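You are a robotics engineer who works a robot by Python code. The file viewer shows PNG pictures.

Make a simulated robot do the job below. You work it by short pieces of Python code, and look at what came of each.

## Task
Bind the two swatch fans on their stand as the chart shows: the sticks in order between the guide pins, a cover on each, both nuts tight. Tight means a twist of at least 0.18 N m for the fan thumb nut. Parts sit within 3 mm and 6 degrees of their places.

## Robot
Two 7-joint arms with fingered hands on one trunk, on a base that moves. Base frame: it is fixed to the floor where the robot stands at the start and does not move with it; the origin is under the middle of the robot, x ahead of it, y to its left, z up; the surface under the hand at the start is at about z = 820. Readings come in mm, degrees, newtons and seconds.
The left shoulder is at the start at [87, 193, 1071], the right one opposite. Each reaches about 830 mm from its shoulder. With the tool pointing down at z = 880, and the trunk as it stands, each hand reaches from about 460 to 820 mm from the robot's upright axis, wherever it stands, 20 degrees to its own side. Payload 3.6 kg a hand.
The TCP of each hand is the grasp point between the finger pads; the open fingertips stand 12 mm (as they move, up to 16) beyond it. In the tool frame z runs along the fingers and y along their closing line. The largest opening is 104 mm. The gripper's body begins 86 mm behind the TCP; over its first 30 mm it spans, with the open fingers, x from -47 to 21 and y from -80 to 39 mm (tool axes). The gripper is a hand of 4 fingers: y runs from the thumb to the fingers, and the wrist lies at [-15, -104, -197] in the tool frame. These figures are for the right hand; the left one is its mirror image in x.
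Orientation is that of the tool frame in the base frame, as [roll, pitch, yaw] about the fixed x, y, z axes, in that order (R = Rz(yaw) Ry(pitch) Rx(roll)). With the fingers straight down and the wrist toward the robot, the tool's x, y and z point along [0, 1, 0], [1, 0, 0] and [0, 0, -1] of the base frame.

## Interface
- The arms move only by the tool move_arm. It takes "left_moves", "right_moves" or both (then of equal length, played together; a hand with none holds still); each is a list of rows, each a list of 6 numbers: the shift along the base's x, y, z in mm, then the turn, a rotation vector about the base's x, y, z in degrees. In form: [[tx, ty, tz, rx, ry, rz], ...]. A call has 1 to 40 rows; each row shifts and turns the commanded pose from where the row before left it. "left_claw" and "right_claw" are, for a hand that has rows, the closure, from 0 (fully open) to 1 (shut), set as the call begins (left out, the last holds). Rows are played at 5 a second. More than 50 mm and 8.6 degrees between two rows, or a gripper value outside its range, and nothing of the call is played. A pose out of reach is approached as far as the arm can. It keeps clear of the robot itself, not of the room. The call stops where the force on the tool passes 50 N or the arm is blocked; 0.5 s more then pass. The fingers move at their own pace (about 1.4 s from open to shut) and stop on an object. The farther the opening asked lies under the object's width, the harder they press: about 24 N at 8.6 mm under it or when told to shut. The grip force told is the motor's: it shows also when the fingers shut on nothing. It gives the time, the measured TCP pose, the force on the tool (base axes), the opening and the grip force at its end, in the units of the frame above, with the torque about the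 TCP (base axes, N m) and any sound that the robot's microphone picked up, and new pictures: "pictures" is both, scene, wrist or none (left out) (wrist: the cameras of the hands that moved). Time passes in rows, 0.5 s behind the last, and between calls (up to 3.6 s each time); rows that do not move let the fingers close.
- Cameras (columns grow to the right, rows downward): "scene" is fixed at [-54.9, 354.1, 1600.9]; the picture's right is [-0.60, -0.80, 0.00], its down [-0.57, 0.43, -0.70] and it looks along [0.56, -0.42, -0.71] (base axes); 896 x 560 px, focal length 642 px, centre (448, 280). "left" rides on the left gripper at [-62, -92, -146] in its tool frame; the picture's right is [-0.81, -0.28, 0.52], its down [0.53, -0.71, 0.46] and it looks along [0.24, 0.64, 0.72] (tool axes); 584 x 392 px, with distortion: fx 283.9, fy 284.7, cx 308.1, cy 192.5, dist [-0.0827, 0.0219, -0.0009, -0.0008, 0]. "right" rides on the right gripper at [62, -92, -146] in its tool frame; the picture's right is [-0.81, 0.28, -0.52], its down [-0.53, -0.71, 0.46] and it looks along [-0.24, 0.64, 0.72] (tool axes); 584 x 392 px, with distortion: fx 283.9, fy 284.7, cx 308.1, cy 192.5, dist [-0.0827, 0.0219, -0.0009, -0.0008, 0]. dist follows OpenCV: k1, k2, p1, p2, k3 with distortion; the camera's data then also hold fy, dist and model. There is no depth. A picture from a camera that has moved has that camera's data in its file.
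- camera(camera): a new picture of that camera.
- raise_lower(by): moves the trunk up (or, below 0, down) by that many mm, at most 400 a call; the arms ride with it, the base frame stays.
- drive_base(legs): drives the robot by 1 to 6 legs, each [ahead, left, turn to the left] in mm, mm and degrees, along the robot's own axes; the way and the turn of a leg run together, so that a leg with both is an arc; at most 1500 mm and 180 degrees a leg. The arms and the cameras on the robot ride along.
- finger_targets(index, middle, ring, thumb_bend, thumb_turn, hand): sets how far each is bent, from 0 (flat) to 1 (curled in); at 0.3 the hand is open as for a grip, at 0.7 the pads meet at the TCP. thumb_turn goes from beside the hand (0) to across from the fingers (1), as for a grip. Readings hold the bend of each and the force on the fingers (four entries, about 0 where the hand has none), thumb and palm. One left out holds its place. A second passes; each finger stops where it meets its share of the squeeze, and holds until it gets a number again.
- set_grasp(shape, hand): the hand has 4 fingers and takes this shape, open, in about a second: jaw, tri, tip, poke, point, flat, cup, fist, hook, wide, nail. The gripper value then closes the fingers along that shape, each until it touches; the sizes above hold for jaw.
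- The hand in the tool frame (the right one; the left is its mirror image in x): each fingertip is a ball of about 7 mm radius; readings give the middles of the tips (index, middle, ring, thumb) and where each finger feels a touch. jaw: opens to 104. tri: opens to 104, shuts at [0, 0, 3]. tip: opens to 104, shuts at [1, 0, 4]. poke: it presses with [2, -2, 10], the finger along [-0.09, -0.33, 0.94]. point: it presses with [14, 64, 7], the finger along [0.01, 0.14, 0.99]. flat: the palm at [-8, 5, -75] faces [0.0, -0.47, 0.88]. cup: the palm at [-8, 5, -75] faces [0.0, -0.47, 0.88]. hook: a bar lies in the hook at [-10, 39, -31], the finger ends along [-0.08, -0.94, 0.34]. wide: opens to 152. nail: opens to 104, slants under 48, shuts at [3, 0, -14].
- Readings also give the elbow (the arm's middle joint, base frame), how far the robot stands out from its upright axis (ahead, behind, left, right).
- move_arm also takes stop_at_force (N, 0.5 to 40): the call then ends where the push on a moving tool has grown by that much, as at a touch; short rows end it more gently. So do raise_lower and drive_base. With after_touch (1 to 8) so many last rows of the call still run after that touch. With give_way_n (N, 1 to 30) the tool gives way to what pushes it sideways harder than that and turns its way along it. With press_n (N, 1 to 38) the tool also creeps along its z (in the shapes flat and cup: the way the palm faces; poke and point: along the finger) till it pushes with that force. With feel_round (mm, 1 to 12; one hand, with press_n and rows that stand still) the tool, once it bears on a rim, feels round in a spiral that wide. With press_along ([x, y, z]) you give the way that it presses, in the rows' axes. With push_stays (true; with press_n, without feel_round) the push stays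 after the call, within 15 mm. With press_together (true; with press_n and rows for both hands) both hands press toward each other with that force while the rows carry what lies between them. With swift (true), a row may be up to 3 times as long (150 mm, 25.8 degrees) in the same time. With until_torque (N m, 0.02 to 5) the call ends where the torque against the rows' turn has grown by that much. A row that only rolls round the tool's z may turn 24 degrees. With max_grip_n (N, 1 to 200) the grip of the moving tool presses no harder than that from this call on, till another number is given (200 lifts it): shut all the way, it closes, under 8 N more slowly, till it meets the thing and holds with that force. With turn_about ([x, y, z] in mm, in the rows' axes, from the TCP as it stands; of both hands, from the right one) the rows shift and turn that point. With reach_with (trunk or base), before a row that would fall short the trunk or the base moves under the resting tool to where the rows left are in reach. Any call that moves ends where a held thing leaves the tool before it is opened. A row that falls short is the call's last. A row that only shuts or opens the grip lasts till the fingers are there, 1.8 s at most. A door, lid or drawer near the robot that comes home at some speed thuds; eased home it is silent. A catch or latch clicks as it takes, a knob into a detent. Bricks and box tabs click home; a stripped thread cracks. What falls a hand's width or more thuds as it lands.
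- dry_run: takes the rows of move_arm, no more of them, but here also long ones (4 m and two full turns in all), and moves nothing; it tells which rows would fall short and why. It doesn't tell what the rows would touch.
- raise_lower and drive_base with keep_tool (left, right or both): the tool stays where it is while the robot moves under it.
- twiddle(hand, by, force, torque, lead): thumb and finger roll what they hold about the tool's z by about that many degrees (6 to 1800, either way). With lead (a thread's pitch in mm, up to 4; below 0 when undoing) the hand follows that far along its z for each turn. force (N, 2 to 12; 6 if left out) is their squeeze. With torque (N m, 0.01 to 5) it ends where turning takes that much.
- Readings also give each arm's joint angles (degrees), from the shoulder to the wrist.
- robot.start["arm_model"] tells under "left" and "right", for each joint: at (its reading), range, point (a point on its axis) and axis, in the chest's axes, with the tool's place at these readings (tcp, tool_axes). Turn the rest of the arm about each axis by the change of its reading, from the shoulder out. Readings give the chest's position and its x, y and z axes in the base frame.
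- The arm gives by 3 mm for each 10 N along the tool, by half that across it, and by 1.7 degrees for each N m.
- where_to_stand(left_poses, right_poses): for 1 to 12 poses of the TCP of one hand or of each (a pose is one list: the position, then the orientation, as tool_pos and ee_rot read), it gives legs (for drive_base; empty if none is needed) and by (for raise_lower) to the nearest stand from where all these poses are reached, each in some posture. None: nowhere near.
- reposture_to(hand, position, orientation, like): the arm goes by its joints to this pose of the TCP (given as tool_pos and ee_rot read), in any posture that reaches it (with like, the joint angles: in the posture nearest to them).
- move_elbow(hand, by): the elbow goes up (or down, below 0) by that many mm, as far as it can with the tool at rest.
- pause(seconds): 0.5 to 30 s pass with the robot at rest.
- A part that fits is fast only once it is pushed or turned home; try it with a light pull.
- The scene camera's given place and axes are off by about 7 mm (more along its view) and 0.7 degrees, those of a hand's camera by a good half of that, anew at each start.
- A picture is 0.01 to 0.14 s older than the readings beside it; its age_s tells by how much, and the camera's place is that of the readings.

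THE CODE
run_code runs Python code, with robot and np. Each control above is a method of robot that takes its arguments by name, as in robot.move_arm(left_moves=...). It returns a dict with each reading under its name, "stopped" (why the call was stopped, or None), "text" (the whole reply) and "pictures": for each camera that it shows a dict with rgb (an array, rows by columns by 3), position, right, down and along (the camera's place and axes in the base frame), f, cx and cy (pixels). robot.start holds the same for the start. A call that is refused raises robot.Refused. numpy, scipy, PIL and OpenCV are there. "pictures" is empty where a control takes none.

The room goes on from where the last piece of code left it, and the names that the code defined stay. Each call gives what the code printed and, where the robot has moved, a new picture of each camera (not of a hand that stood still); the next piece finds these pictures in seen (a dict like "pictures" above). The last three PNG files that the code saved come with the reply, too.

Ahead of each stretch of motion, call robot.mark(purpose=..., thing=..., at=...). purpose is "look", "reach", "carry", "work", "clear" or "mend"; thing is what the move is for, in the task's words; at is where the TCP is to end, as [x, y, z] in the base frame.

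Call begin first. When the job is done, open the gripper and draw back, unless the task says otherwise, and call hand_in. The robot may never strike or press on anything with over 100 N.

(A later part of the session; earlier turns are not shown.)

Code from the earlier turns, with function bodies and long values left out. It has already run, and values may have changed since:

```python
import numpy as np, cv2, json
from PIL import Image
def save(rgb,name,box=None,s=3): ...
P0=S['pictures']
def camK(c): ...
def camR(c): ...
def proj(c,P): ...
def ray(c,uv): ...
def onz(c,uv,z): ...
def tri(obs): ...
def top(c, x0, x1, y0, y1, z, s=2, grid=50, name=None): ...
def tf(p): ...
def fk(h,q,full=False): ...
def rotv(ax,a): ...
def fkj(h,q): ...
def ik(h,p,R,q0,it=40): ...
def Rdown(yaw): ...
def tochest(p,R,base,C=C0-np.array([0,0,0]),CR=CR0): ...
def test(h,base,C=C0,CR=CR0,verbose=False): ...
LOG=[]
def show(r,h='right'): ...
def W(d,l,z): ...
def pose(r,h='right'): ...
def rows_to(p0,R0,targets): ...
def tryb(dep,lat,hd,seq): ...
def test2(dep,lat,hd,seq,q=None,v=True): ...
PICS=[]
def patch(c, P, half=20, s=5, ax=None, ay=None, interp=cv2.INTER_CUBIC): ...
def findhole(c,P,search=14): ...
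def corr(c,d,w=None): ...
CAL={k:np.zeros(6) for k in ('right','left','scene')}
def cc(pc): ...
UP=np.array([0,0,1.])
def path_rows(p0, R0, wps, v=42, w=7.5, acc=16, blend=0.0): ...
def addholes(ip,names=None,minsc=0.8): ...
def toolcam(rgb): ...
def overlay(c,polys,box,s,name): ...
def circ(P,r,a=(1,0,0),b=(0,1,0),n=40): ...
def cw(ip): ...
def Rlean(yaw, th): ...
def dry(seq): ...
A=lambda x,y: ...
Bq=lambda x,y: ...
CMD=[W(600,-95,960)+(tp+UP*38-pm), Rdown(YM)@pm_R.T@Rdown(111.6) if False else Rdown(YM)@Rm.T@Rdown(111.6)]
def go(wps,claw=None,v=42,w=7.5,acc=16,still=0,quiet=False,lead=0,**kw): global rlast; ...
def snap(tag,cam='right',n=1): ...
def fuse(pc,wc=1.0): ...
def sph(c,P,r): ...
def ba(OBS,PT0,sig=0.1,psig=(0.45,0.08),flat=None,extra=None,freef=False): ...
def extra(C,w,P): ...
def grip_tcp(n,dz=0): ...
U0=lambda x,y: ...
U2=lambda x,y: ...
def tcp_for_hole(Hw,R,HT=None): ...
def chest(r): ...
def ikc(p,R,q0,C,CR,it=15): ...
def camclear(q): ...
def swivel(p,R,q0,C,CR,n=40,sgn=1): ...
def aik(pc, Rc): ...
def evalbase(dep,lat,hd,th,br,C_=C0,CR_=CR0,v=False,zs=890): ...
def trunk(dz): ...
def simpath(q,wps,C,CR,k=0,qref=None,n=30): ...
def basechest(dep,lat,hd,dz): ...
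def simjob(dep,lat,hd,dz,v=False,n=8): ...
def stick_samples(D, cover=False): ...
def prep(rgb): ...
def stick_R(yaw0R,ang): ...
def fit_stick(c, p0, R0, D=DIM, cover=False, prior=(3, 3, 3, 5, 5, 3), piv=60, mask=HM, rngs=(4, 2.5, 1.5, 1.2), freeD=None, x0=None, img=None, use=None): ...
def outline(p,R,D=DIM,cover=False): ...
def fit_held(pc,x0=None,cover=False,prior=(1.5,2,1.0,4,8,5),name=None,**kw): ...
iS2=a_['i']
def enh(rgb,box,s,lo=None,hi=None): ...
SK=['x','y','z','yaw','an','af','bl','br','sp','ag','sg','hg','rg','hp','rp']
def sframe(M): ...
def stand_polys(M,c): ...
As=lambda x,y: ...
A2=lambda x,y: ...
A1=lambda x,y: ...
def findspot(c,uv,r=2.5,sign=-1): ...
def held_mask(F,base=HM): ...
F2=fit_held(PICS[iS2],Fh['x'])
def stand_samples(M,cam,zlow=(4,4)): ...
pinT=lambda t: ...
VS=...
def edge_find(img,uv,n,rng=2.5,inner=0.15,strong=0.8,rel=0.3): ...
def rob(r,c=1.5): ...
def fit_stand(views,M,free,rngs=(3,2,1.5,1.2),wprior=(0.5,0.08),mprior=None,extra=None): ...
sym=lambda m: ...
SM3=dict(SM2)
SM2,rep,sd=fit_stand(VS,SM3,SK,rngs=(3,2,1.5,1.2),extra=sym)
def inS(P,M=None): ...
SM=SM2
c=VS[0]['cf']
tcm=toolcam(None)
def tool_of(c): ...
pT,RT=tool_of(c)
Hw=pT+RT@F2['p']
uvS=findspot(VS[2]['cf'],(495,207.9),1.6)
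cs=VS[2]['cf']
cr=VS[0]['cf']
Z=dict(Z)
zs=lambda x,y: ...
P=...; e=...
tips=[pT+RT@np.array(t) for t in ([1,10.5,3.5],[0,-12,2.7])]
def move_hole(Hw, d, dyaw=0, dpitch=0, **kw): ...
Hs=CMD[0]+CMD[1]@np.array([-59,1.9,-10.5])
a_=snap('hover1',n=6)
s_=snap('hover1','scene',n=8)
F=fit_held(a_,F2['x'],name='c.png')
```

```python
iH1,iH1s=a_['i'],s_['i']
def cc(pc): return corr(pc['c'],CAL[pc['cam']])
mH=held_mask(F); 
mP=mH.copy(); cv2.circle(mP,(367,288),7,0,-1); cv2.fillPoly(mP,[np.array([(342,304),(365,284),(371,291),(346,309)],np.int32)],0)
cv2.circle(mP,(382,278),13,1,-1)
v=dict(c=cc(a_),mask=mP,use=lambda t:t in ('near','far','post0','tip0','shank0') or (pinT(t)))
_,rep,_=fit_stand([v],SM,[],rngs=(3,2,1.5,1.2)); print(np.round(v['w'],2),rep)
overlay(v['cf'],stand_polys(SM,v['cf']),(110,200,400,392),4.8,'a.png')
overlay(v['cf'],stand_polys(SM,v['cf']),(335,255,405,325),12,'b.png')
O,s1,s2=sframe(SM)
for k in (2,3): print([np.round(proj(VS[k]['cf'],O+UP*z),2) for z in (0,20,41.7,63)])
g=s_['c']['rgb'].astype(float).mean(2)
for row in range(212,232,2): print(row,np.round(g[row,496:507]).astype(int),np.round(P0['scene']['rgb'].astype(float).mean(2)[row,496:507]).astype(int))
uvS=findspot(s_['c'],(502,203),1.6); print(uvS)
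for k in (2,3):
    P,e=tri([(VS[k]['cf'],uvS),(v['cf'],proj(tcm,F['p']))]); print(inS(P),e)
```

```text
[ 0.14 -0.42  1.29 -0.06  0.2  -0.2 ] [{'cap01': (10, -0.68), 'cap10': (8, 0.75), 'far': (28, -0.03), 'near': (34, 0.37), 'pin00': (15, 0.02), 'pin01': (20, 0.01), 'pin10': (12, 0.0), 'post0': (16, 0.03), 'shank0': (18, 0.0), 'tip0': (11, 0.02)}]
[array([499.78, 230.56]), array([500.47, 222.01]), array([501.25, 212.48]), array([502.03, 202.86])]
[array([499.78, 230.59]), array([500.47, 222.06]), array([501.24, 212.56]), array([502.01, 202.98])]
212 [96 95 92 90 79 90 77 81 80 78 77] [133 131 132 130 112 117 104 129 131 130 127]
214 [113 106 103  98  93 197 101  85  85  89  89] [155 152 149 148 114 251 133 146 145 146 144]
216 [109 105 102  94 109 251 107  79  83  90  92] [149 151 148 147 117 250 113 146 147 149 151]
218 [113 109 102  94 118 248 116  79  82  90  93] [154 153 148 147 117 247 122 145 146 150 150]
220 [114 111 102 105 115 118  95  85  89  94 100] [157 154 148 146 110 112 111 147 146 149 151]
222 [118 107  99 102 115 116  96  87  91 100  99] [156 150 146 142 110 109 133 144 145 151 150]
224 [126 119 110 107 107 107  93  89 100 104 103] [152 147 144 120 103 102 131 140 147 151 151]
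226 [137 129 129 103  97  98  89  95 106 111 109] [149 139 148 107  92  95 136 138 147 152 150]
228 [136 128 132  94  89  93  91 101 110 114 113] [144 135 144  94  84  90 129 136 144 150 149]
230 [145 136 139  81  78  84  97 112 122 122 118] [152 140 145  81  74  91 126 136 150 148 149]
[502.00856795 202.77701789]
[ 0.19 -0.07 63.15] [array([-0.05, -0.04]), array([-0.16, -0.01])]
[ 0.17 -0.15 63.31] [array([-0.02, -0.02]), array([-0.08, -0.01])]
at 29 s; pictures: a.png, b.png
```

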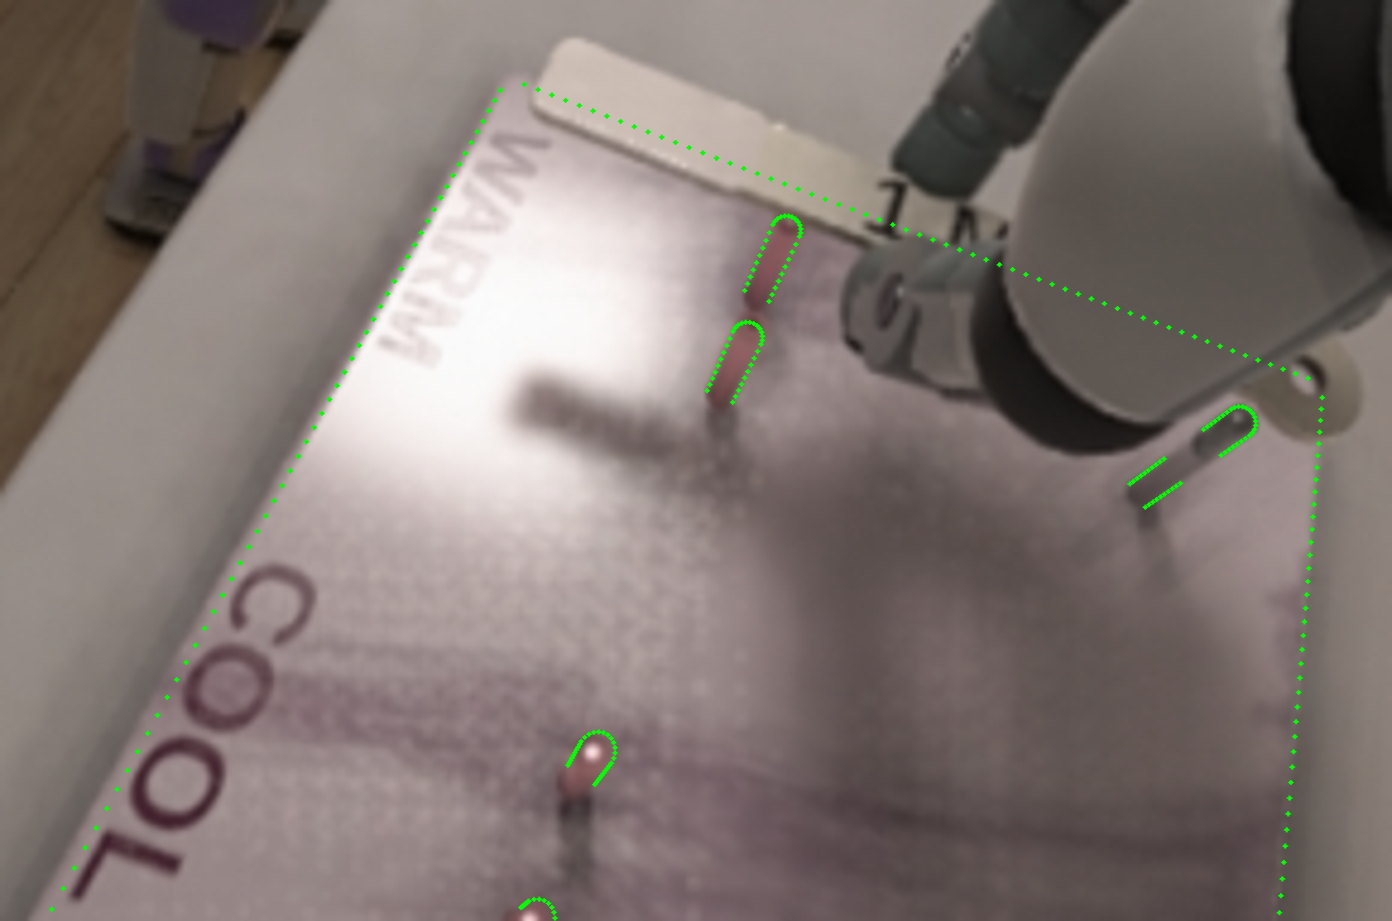

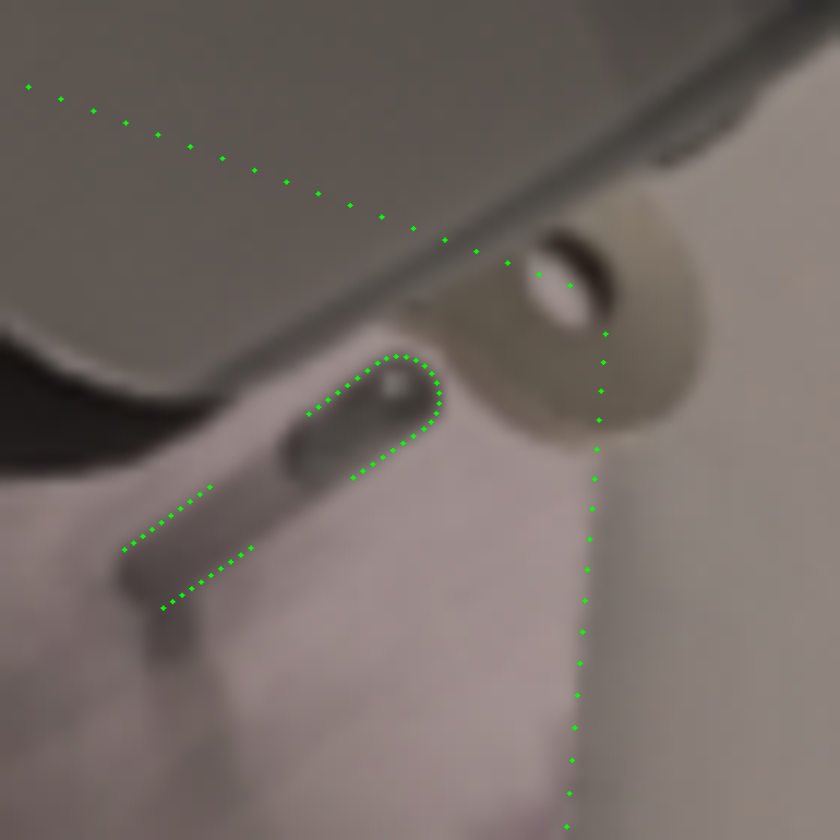

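```python
CS=VS[3]['cf']
r=move_hole(Hs,[-0.18,0.1,-14],v=8,acc=5)
def meas(tag,Fprev,zexp,f=0,name='a.png'):
    a=snap(tag,n=5); fuse(a,0); s=snap(tag,'scene',n=6)
    F=fit_held(a,Fprev['x'],cover=Fprev['cover'],rngs=(2.5,1.5,1.2)); m=held_mask(F); uh=proj(tcm,F['p'])
    cv2.fillPoly(m,[np.array([(340,304),(368,281),(376,290),(346,311)],np.int32)],0); cv2.circle(m,(int(uh[0]-1),int(uh[1]+1)),14,1,-1)
    v=dict(c=cc(a),mask=m,use=lambda t:t in ('far','post%d'%f,'tip%d'%f,'shank%d'%f) or pinT(t))
    _,rep,_=fit_stand([v],SM,[],rngs=(3,2,1.5,1.2))
    O,s1,s2=sframe(SM); O=O-f*SM['sp']*s2
    uvS=findspot(s['c'],proj(CS,O+UP*zexp),1.6); P,e=tri([(CS,uvS),(v['cf'],uh)])
    print(tag,'hole',inS(P)+[0,f*SM['sp'],0],e,'uh',np.round(uh,2),'uvS',np.round(uvS,2),'w',np.round(v['w'],2),rep)
    u0=np.round(proj(CS,O+UP*35)).astype(int)
    Image.fromarray(np.hstack([enh(a['c']['rgb'],(335,255,405,325),9),enh(s['c']['rgb'],(u0[0]-20,u0[1]-25,u0[0]+65,u0[1]+45),9)])).save(name)
    return F,P,v,a,s
F,P,v,a_,s_=meas('hover2',F,49.2)
```

```text
t 29.9 stop None pos [544.1, -260.7, 884.1] rot [179.6, -15.1, -161.4] F [-0.4, 0.2, -0.3] T [0.01, -0.01, 0.01] w 8.7 gf 5.7 ff [5.0, 0.0, 0.0, 0.0, 5.1, 0.0]
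  tips [[1.6, 11.2, 3.6], [-9.4, -1.9, -58.9], [-24.6, -3.2, -66.0], [-0.5, -12.4, 2.5]] bend [0.66, 1.0, 1.0, 0.66, 1.0] q [59.0, 80.2, -70.0, 64.7, 133.4, -79.7, -99.3]
  rows 4 err [-2.06  1.    0.84] [0.33 0.22 0.1 ] elbow [389.1, -389.0, 1210.0]
hover2 hole [-0.52  0.82 49.74] [array([-0.02, -0.02]), array([-0.07, -0.01])] uh [382.09 277.71] uvS [501.57 209.34] w [-0.01 -0.35  0.12 -0.04  0.06 -0.11] [{'cap01': (10, 0.11), 'far': (26, -0.06), 'pin00': (8, 0.08), 'pin01': (20, -0.08), 'pin10': (14, -0.19), 'post0': (2, 0.43), 'shank0': (20, 0.1)}]
at 30 s; pictures: scene, right, a.png
```

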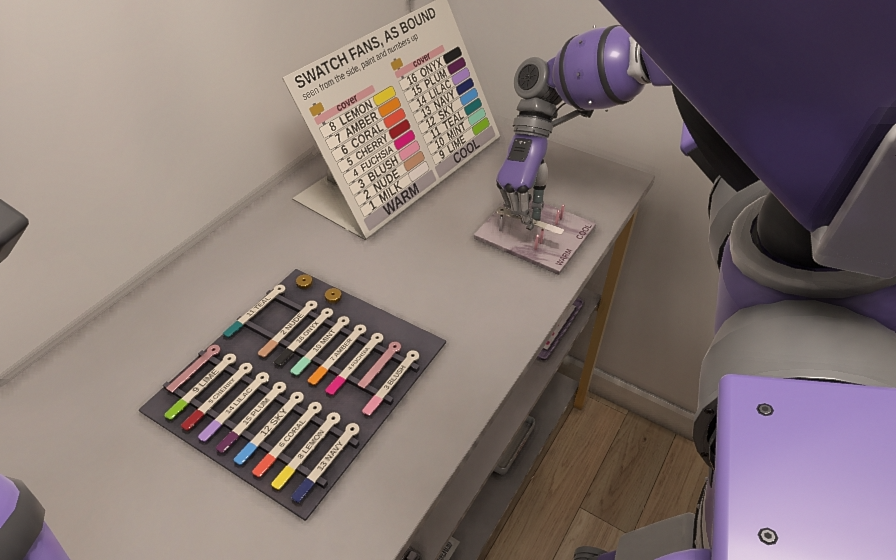

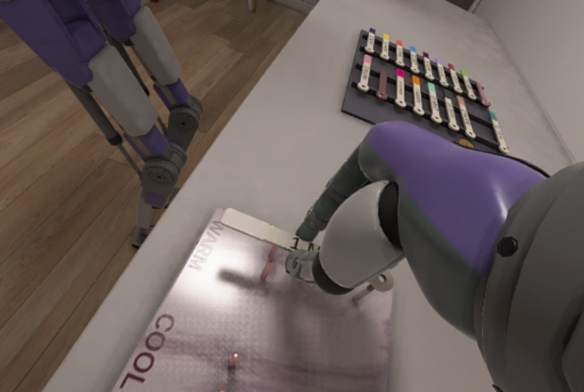

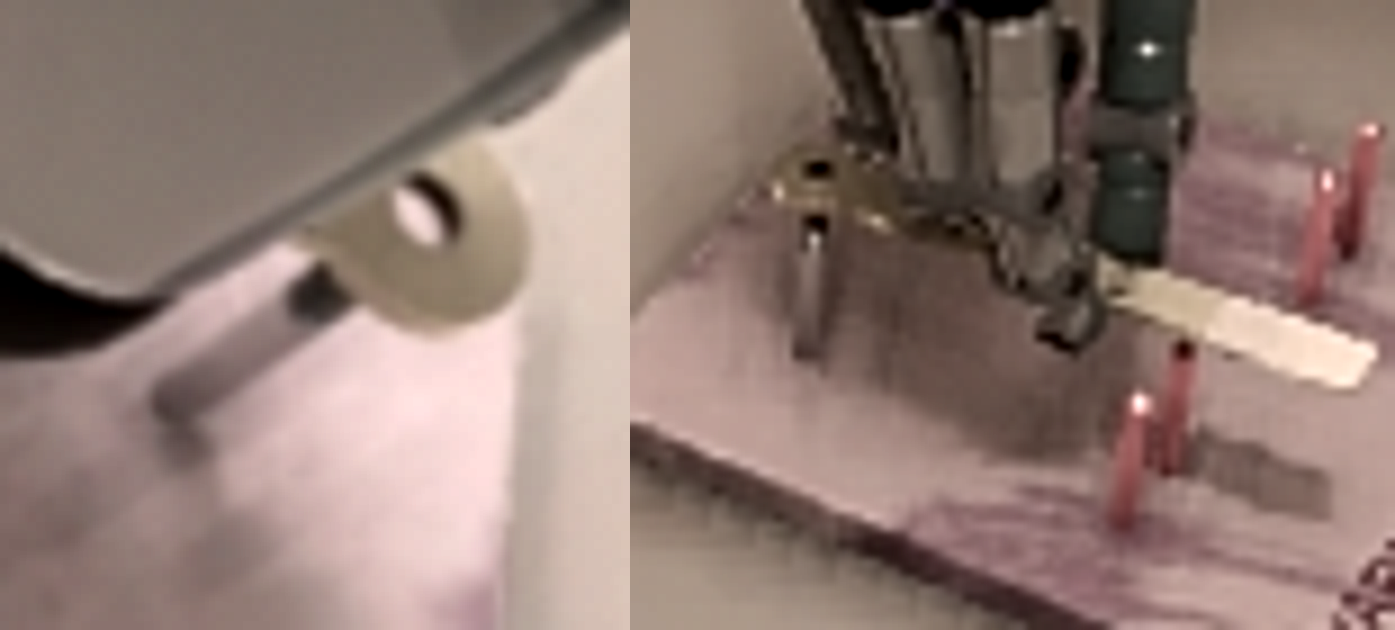

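```python
overlay(v['cf'],stand_polys(SM,v['cf'])+[(np.array([O+UP*z for z in (0,20,40,60)]),(255,255,0)),(pT_:=P,(255,0,0))],(335,255,405,325),12,'b.png')
print(a_['pf']-PICS[iH1]['pf'],tool_of(v['cf'])[0]-CMD[0])
r=move_hole(Hs,[0.52,-0.82,-1.2],v=8,acc=5)
F,P,v,a_,s_=meas('hover3',F,48.5)
print(tool_of(v['cf'])[0]-CMD[0])
```

```text
[ -1.01719897   0.42151341 -12.49616186] [-2.07776548 -1.20766995  0.98967212]
t 30.2 stop None pos [546.4, -261.4, 882.4] rot [179.6, -15.1, -161.4] F [0.1, 1.2, -0.2] T [0.01, 0.03, -0.03] w 8.7 gf 5.7 ff [4.9, 0.0, 0.1, 0.0, 5.0, 0.0]
  tips [[1.6, 11.2, 3.6], [-9.4, -1.9, -58.9], [-24.6, -3.2, -66.0], [-0.5, -12.4, 2.5]] bend [0.66, 1.0, 1.0, 0.66, 1.0] q [59.1, 79.8, -69.9, 64.1, 133.2, -79.9, -99.5]
  rows 1 err [-0.54  0.88  0.34] [0.33 0.22 0.1 ] elbow [392.7, -387.7, 1204.4]
hover3 hole [ 0.73  0.48 48.42] [array([0.01, 0.01]), array([0.03, 0.  ])] uh [382.14 277.73] uvS [500.97 209.55] w [-0.97 -0.27 -0.55 -0.05  0.03 -0.03] [{'cap01': (11, -0.37), 'cap10': (5, 0.85), 'cap11': (2, 0.79), 'far': (27, 0.05), 'pin00': (6, 0.07), 'pin01': (20, -0.04), 'pin10': (13, -0.13), 'post0': (1, 0.39), 'shank0': (20, 0.23)}]
[-1.53783238 -0.52128316  0.61521463]
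at 30 s; pictures: scene, b.png, a.png
```

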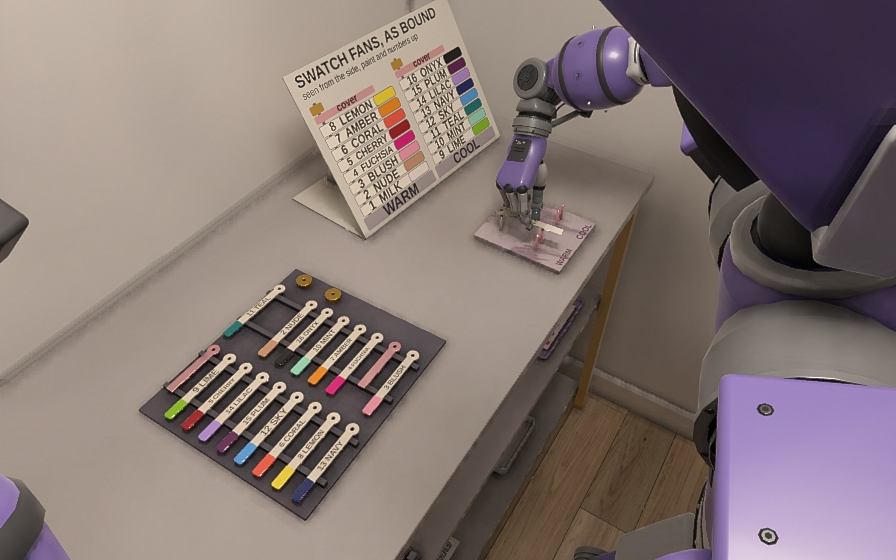

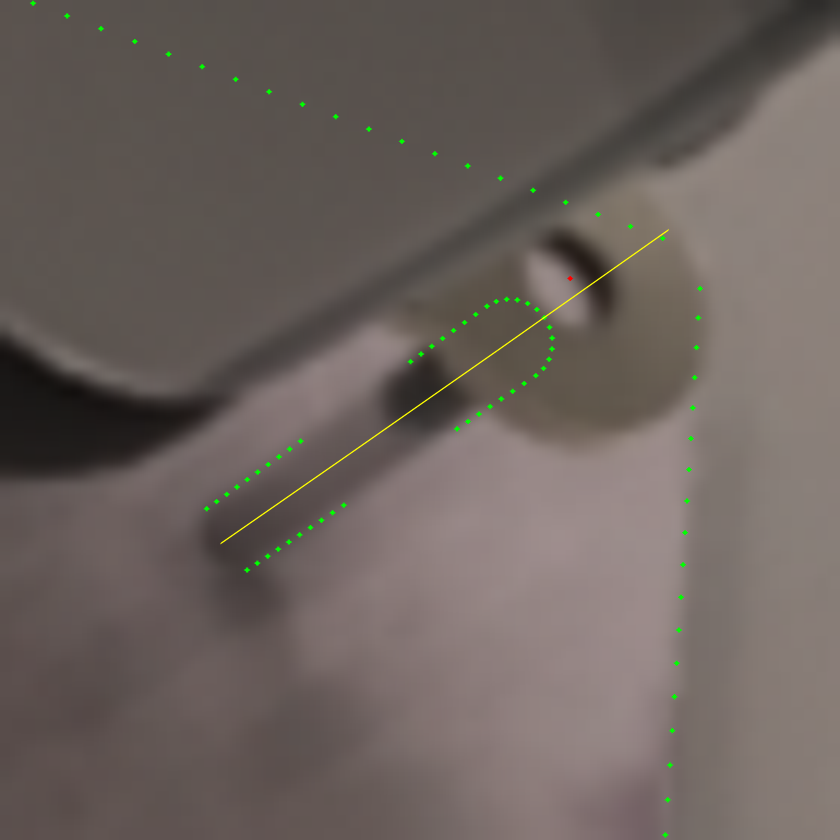

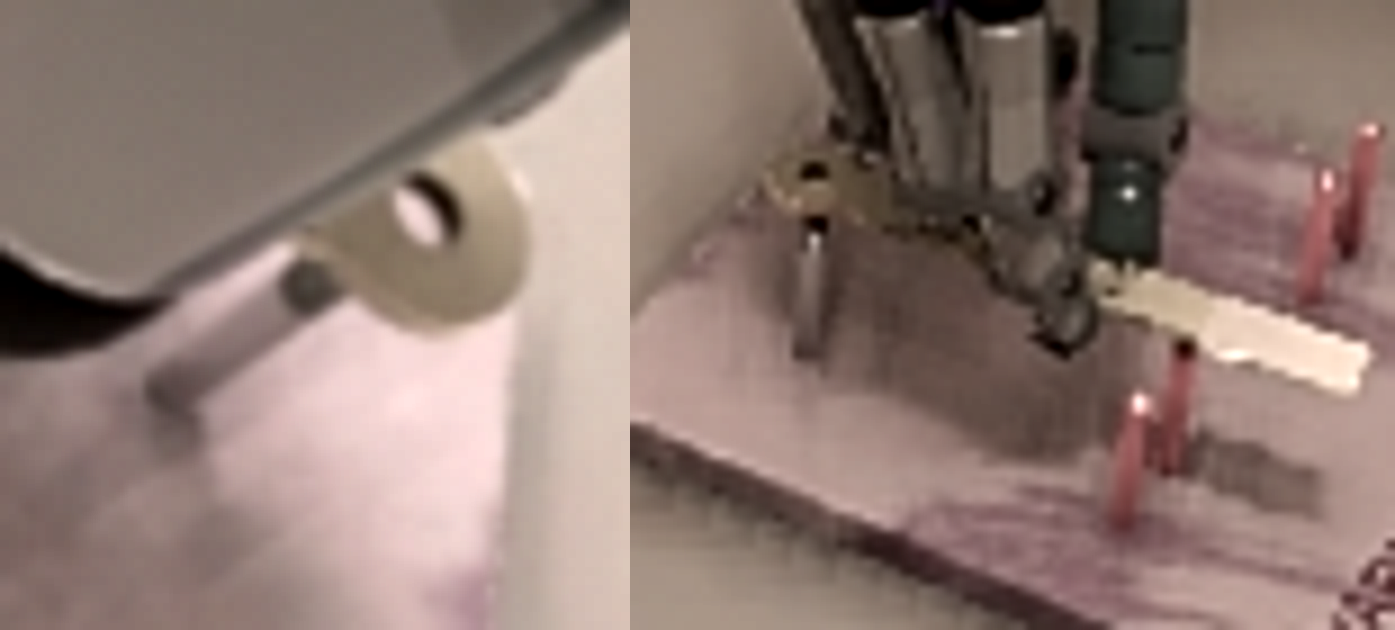

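```python
F,P,v,a_,s_=meas('hover3b',F,48.5)
r=robot.pause(seconds=0.5); rlast=r; show(r)
F,P,v,a_,s_=meas('hover3c',F,48.5)
```

```text
hover3b hole [ 0.73  0.39 48.33] [array([0.03, 0.03]), array([0.11, 0.01])] uh [382.13 277.73] uvS [500.97 209.55] w [-0.79 -0.45 -0.64 -0.05  0.04  0.05] [{'cap01': (10, -0.46), 'cap10': (6, 1.15), 'far': (26, 0.08), 'pin00': (6, 0.03), 'pin01': (20, -0.04), 'pin10': (12, -0.03), 'post0': (1, 0.32), 'shank0': (20, 0.21)}]
t 30.7 stop None pos [546.6, -261.4, 882.6] rot [179.6, -15.1, -161.4] F [0.2, -0.3, 0.8] T [-0.03, 0.01, 0.02] w 9.3 gf 6.8 ff [5.0, 0.1, 0.1, 0.1, 5.0, 0.0]
  tips [[1.6, 11.2, 3.6], [-9.4, -1.9, -58.9], [-24.6, -3.2, -66.0], [-0.5, -12.4, 2.5]] bend [0.66, 1.0, 1.0, 0.66, 1.0] q [59.1, 79.8, -69.9, 64.1, 133.2, -79.9, -99.4]
hover3c hole [ 1.06  0.38 48.75] [array([0.02, 0.02]), array([0.08, 0.01])] uh [382.01 278.02] uvS [500.84 209.3 ] w [-0.58 -0.4   0.07 -0.05  0.12  0.02] [{'cap01': (10, 0.57), 'far': (27, -0.14), 'pin00': (6, -0.03), 'pin01': (20, -0.14), 'pin10': (15, -0.25), 'post0': (2, 0.14), 'shank0': (20, 0.26)}]
at 31 s; pictures: scene, a.png
```

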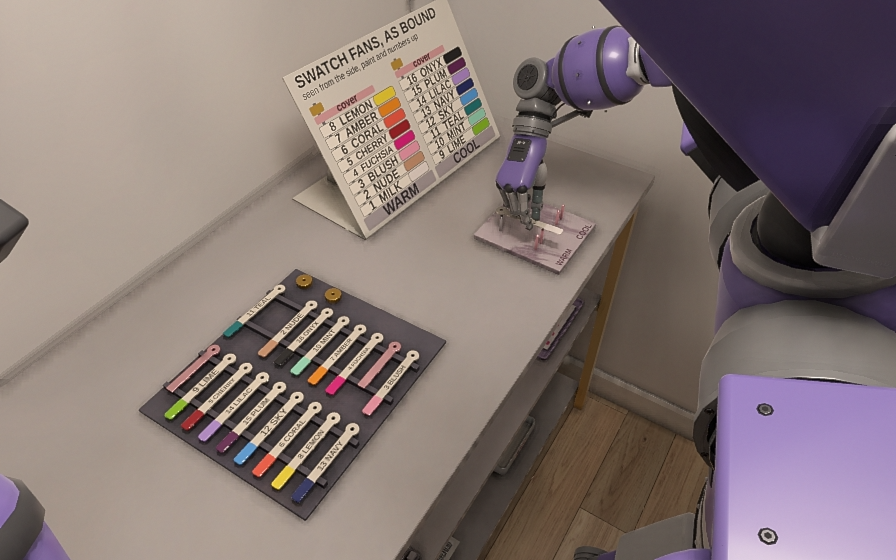

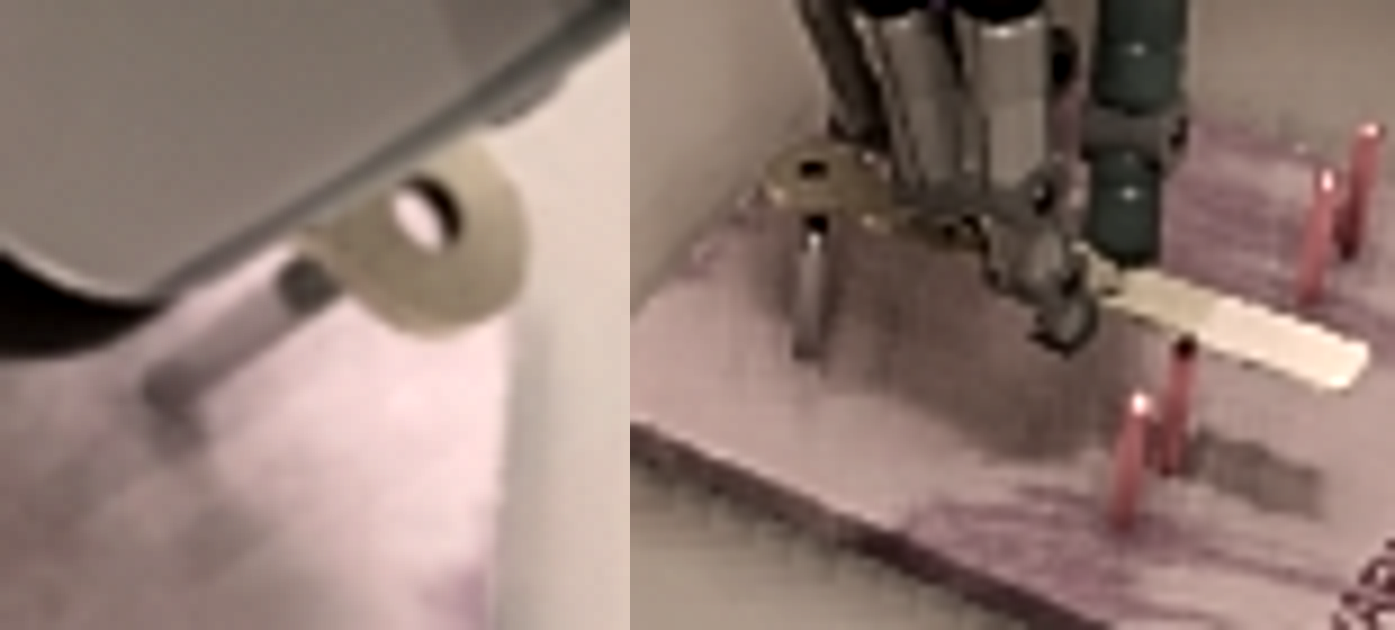

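```python
for k in range(2):
    r=robot.pause(seconds=0.5); rlast=r; print(r['t'],r['right_tool_pos'],r['chest position'])
    F,P,v,a_,s_=meas('hover3d',F,48.5)
```

```text
31.2 [546.6, -261.4, 882.7] [37.5, -33.3, 1266.9]
hover3d hole [ 0.72 -0.29 49.01] [array([-0.05, -0.05]), array([-0.19, -0.02])] uh [381.89 279.33] uvS [501.28 209.12] w [-0.84  0.09 -0.06 -0.02  0.14 -0.03] [{'cap01': (9, -0.16), 'far': (27, -0.11), 'pin00': (6, -0.01), 'pin01': (20, -0.13), 'pin10': (16, -0.41), 'shank0': (20, 0.18)}]
31.7 [546.5, -261.5, 882.7] [37.5, -33.3, 1266.9]
hover3d hole [ 0.72 -0.33 49.01] [array([-0.08, -0.07]), array([-0.27, -0.03])] uh [381.9  279.31] uvS [501.32 209.13] w [-0.63  0.01  0.14 -0.03  0.14  0.03] [{'cap01': (10, 0.17), 'far': (27, -0.14), 'pin00': (6, 0.04), 'pin01': (20, -0.15), 'pin10': (15, -0.36), 'shank0': (20, 0.15)}]
at 32 s; pictures: scene, a.png
```

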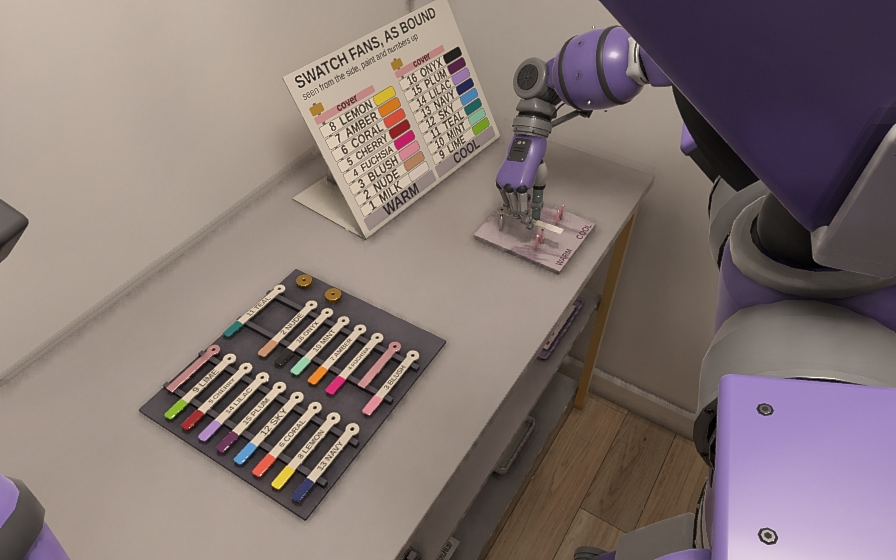

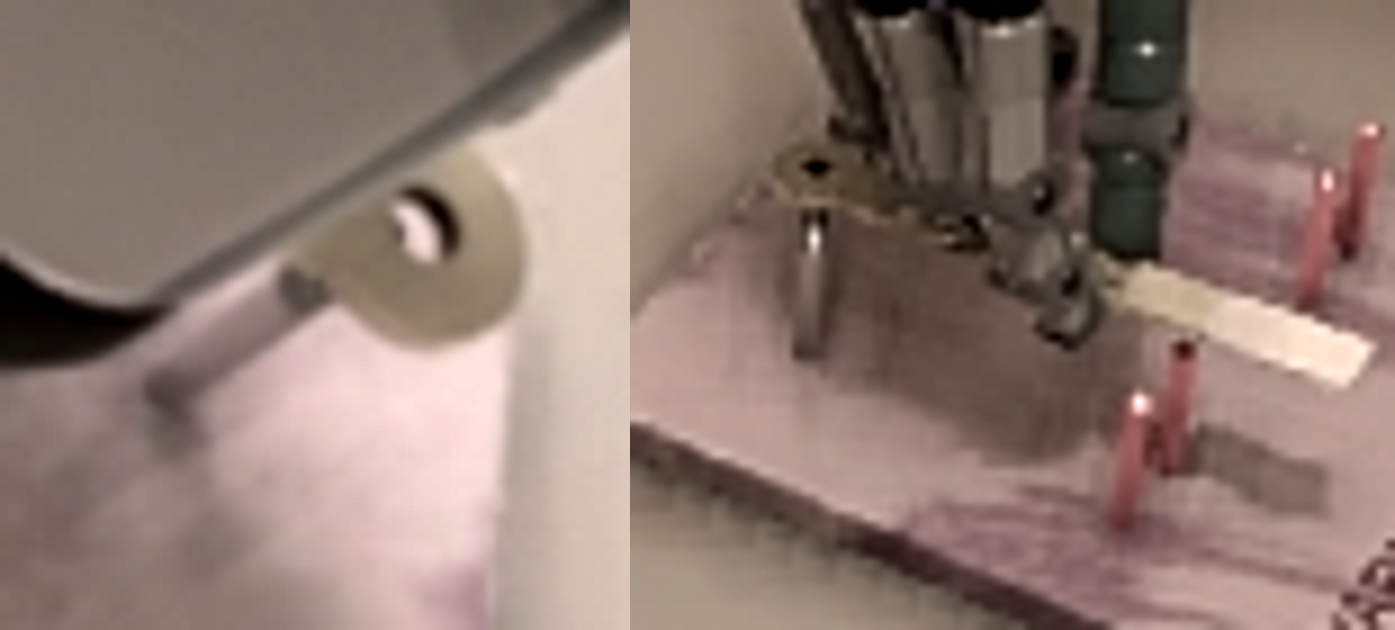

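```python
def steps(ds,**kw):
    global rlast
    O,s1,s2=sframe(SM); rows=[]
    for d in ds:
        w=d[0]*s1+d[1]*s2+d[2]*UP; rows.append([float(x) for x in w]+[0.,0.,0.]); CMD[0]=CMD[0]+w
    r=robot.move_arm(right_moves=rows,**kw); rlast=r; LOG.append(dict(r={k:v_ for k,v_ in r.items() if k!='pictures'},cmd=[CMD[0].copy(),CMD[1].copy()]))
    print('t',r['t'],r['stopped'],'F',r['right_ft_force'],'err',np.round(pose(r)[0]-CMD[0],1),'w',r['right_width'],r['right_finger forces']); return r
steps([[-0.6,0.3,-1],[0,0,-1.5],[0,0,-2],[0,0,-2],[0,0,-2],[0,0,-2]])
F,P,v,a_,s_=meas('in1',F,38.5)
```

```text
t 33.3 None F [0.4, -0.5, -0.6] err [-1.4  1.  -0.4] w 9.8 [4.9, 0.0, 0.0, 0.0, 4.8, 0.0]
in1 hole [ 0.16  0.44 36.06] [array([-0.56, -0.49]), array([-1.92, -0.2 ])] uh [382.66 279.67] uvS [501.39 215.64] w [-0.27 -0.05  0.35  0.01 -0.03 -0.1 ] [{'cap01': (11, -0.07), 'cap10': (8, 0.06), 'far': (35, 0.14), 'pin01': (20, -0.13), 'pin10': (17, -0.36), 'shank0': (20, 0.13)}]
at 33 s; pictures: scene, right, a.png
```

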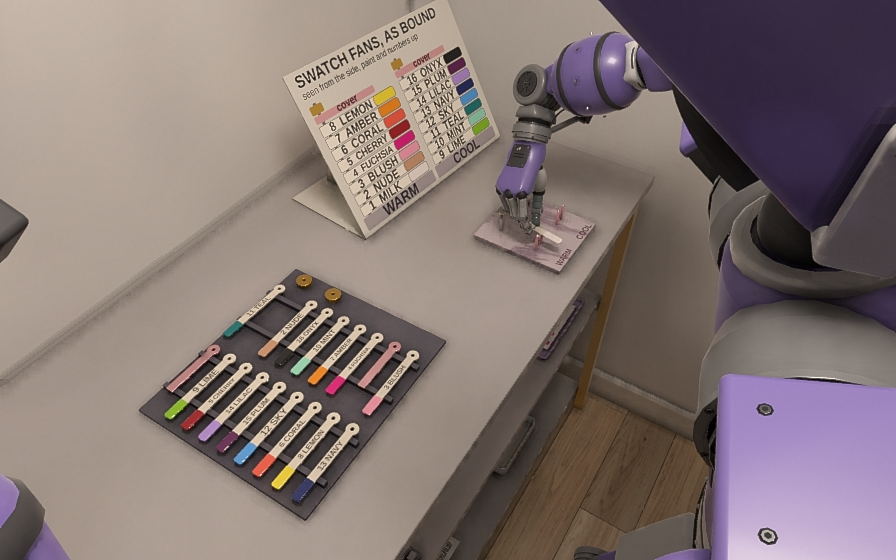

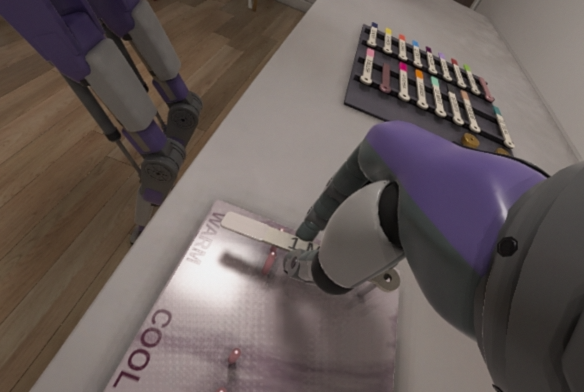

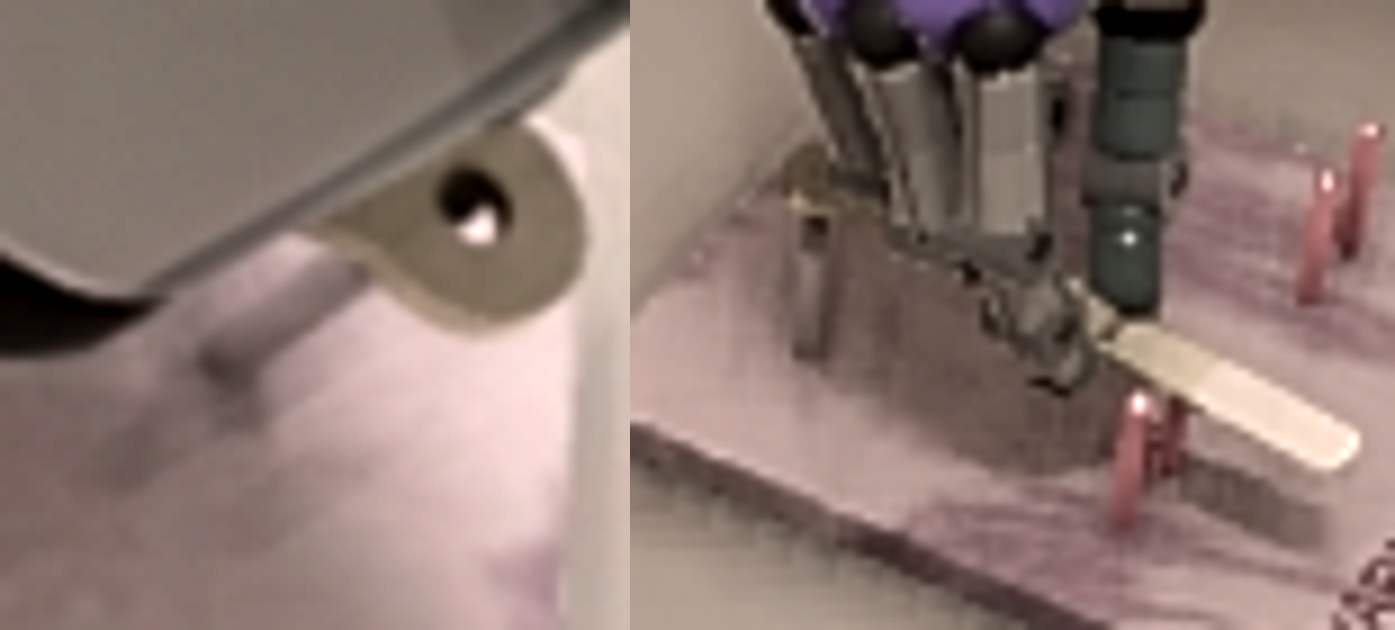

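```python
a_=snap('in1',n=10); fuse(a_,0)
x0=F['x'].copy(); x0[4]+=7.5; x0[3]=2.5
F=fit_held(a_,x0,prior=(1.5,2,1.0,4,20,5),name='c.png'); print(np.round(F['x'],2),proj(tcm,F['p']),F['res'])
c=dict(v['cf']); c['rgb']=a_['c']['rgb']; O,s1,s2=sframe(SM)
uh=proj(tcm,F['p'])
for z in (45,46,47,48): print(z,inS(onz(c,uh,O[2]+z)))
i1=overlay(c,stand_polys(SM,c)+[(np.array([O+UP*z for z in (0,20,40,60)]),(255,255,0))],(355,255,410,310),12,None)
Image.fromarray(np.hstack([i1,enh(c['rgb'],(355,255,410,310),12)])).save('b.png')
```

```text
[-0.52 -0.88 -0.66  0.32  5.55  5.44] [387.0690661  276.90921791] {np.str_('end'): (11, -0.0), np.str_('hole'): (18, 0.19), np.str_('paint+1'): (24, 0.03), np.str_('paint-1'): (24, 0.17), np.str_('ring'): (27, -0.0), np.str_('side+1'): (16, 0.13), np.str_('side-1'): (14, -0.17), np.str_('start'): (3, -0.07)}
45 [ 0.14 -1.07 45.  ]
46 [-0.39 -1.65 46.  ]
47 [-0.91 -2.23 47.  ]
48 [-1.44 -2.81 48.  ]
at 33 s; pictures: c.png, b.png
```

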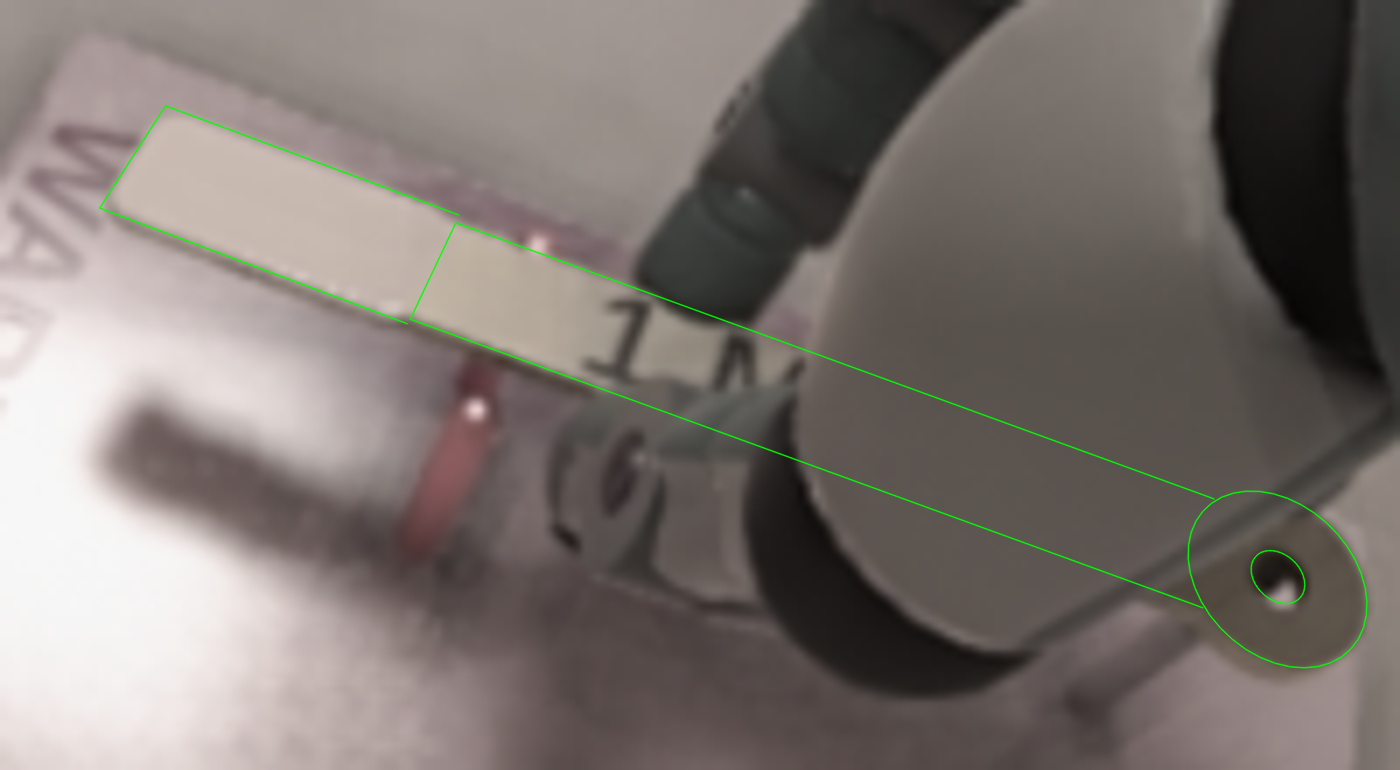

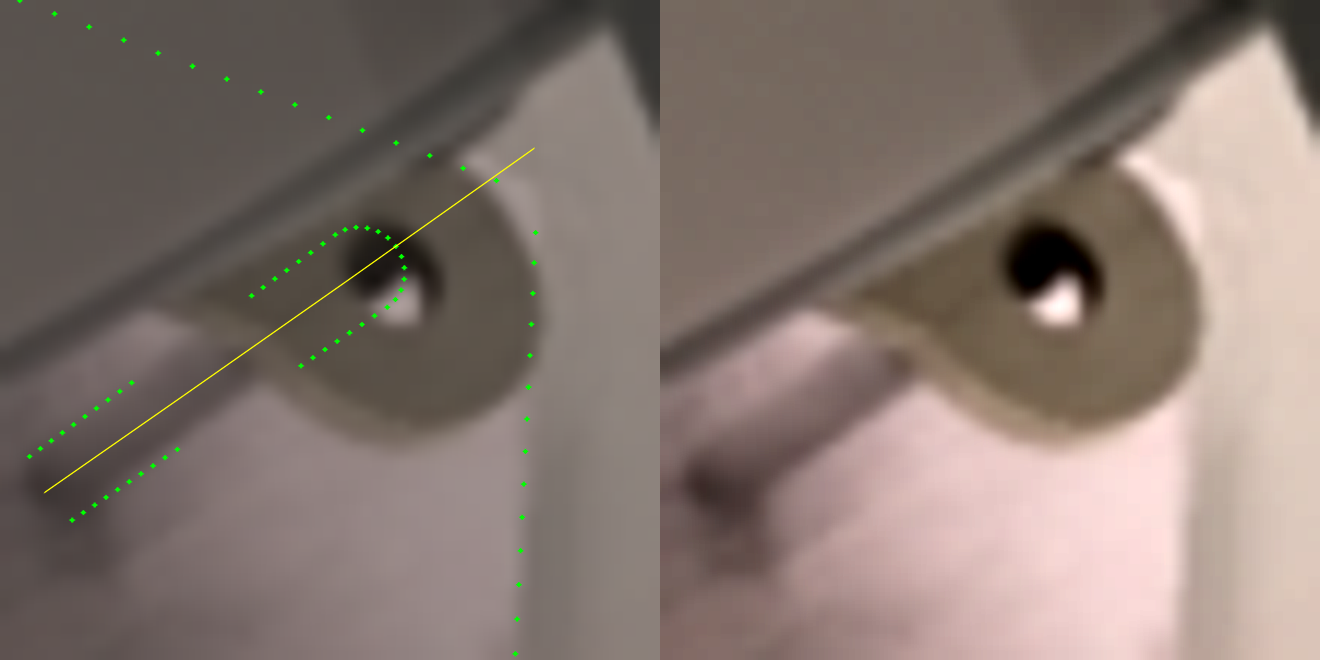

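```python
robot.mark(purpose='mend',thing='stick 1 MILK',at=[float(x) for x in CMD[0]+UP*8])
Hs=O+UP*46+(CMD[0]-tool_of(v['cf'])[0])
r=move_hole(Hs,[0.35,1.6,2.0],dpitch=6,v=8,w=2.5,acc=5,still=2,max_grip_n=14)
a_=snap('mend1',n=8); fuse(a_,0); s_=snap('mend1','scene',n=8)
F=fit_held(a_,F['x'],prior=(1.5,2,1.0,4,20,5),name='c.png'); print(np.round(F['x'],2),proj(tcm,F['p']))
Image.fromarray(np.hstack([enh(a_['c']['rgb'],(335,255,405,325),9),enh(s_['c']['rgb'],(481,191,566,261),9)])).save('a.png')
```

```text
t 34.6 stop None pos [543.8, -259.3, 879.4] rot [180.0, -20.9, -161.6] F [-0.3, 0.2, 0.5] T [0.0, -0.01, -0.01] w 9.8 gf 13.3 ff [13.0, 0.0, 0.1, 0.0, 13.0, 0.1]
  tips [[1.1, 9.3, 4.3], [-9.1, -2.7, -59.2], [-24.5, -3.9, -64.4], [0.9, -11.3, 2.2]] bend [0.68, 1.0, 1.0, 0.66, 1.0] q [61.3, 74.9, -69.9, 57.1, 130.2, -86.8, -96.6]
  rows 6 err [-2.22  1.3  -0.4 ] [ 0.29 -0.   -0.01] elbow [400.9, -367.8, 1189.4]
[-0.73 -1.   -0.5   1.83  1.44  5.97] [384.96840546 277.04428383]
at 35 s; pictures: scene, right, c.png, a.png
```

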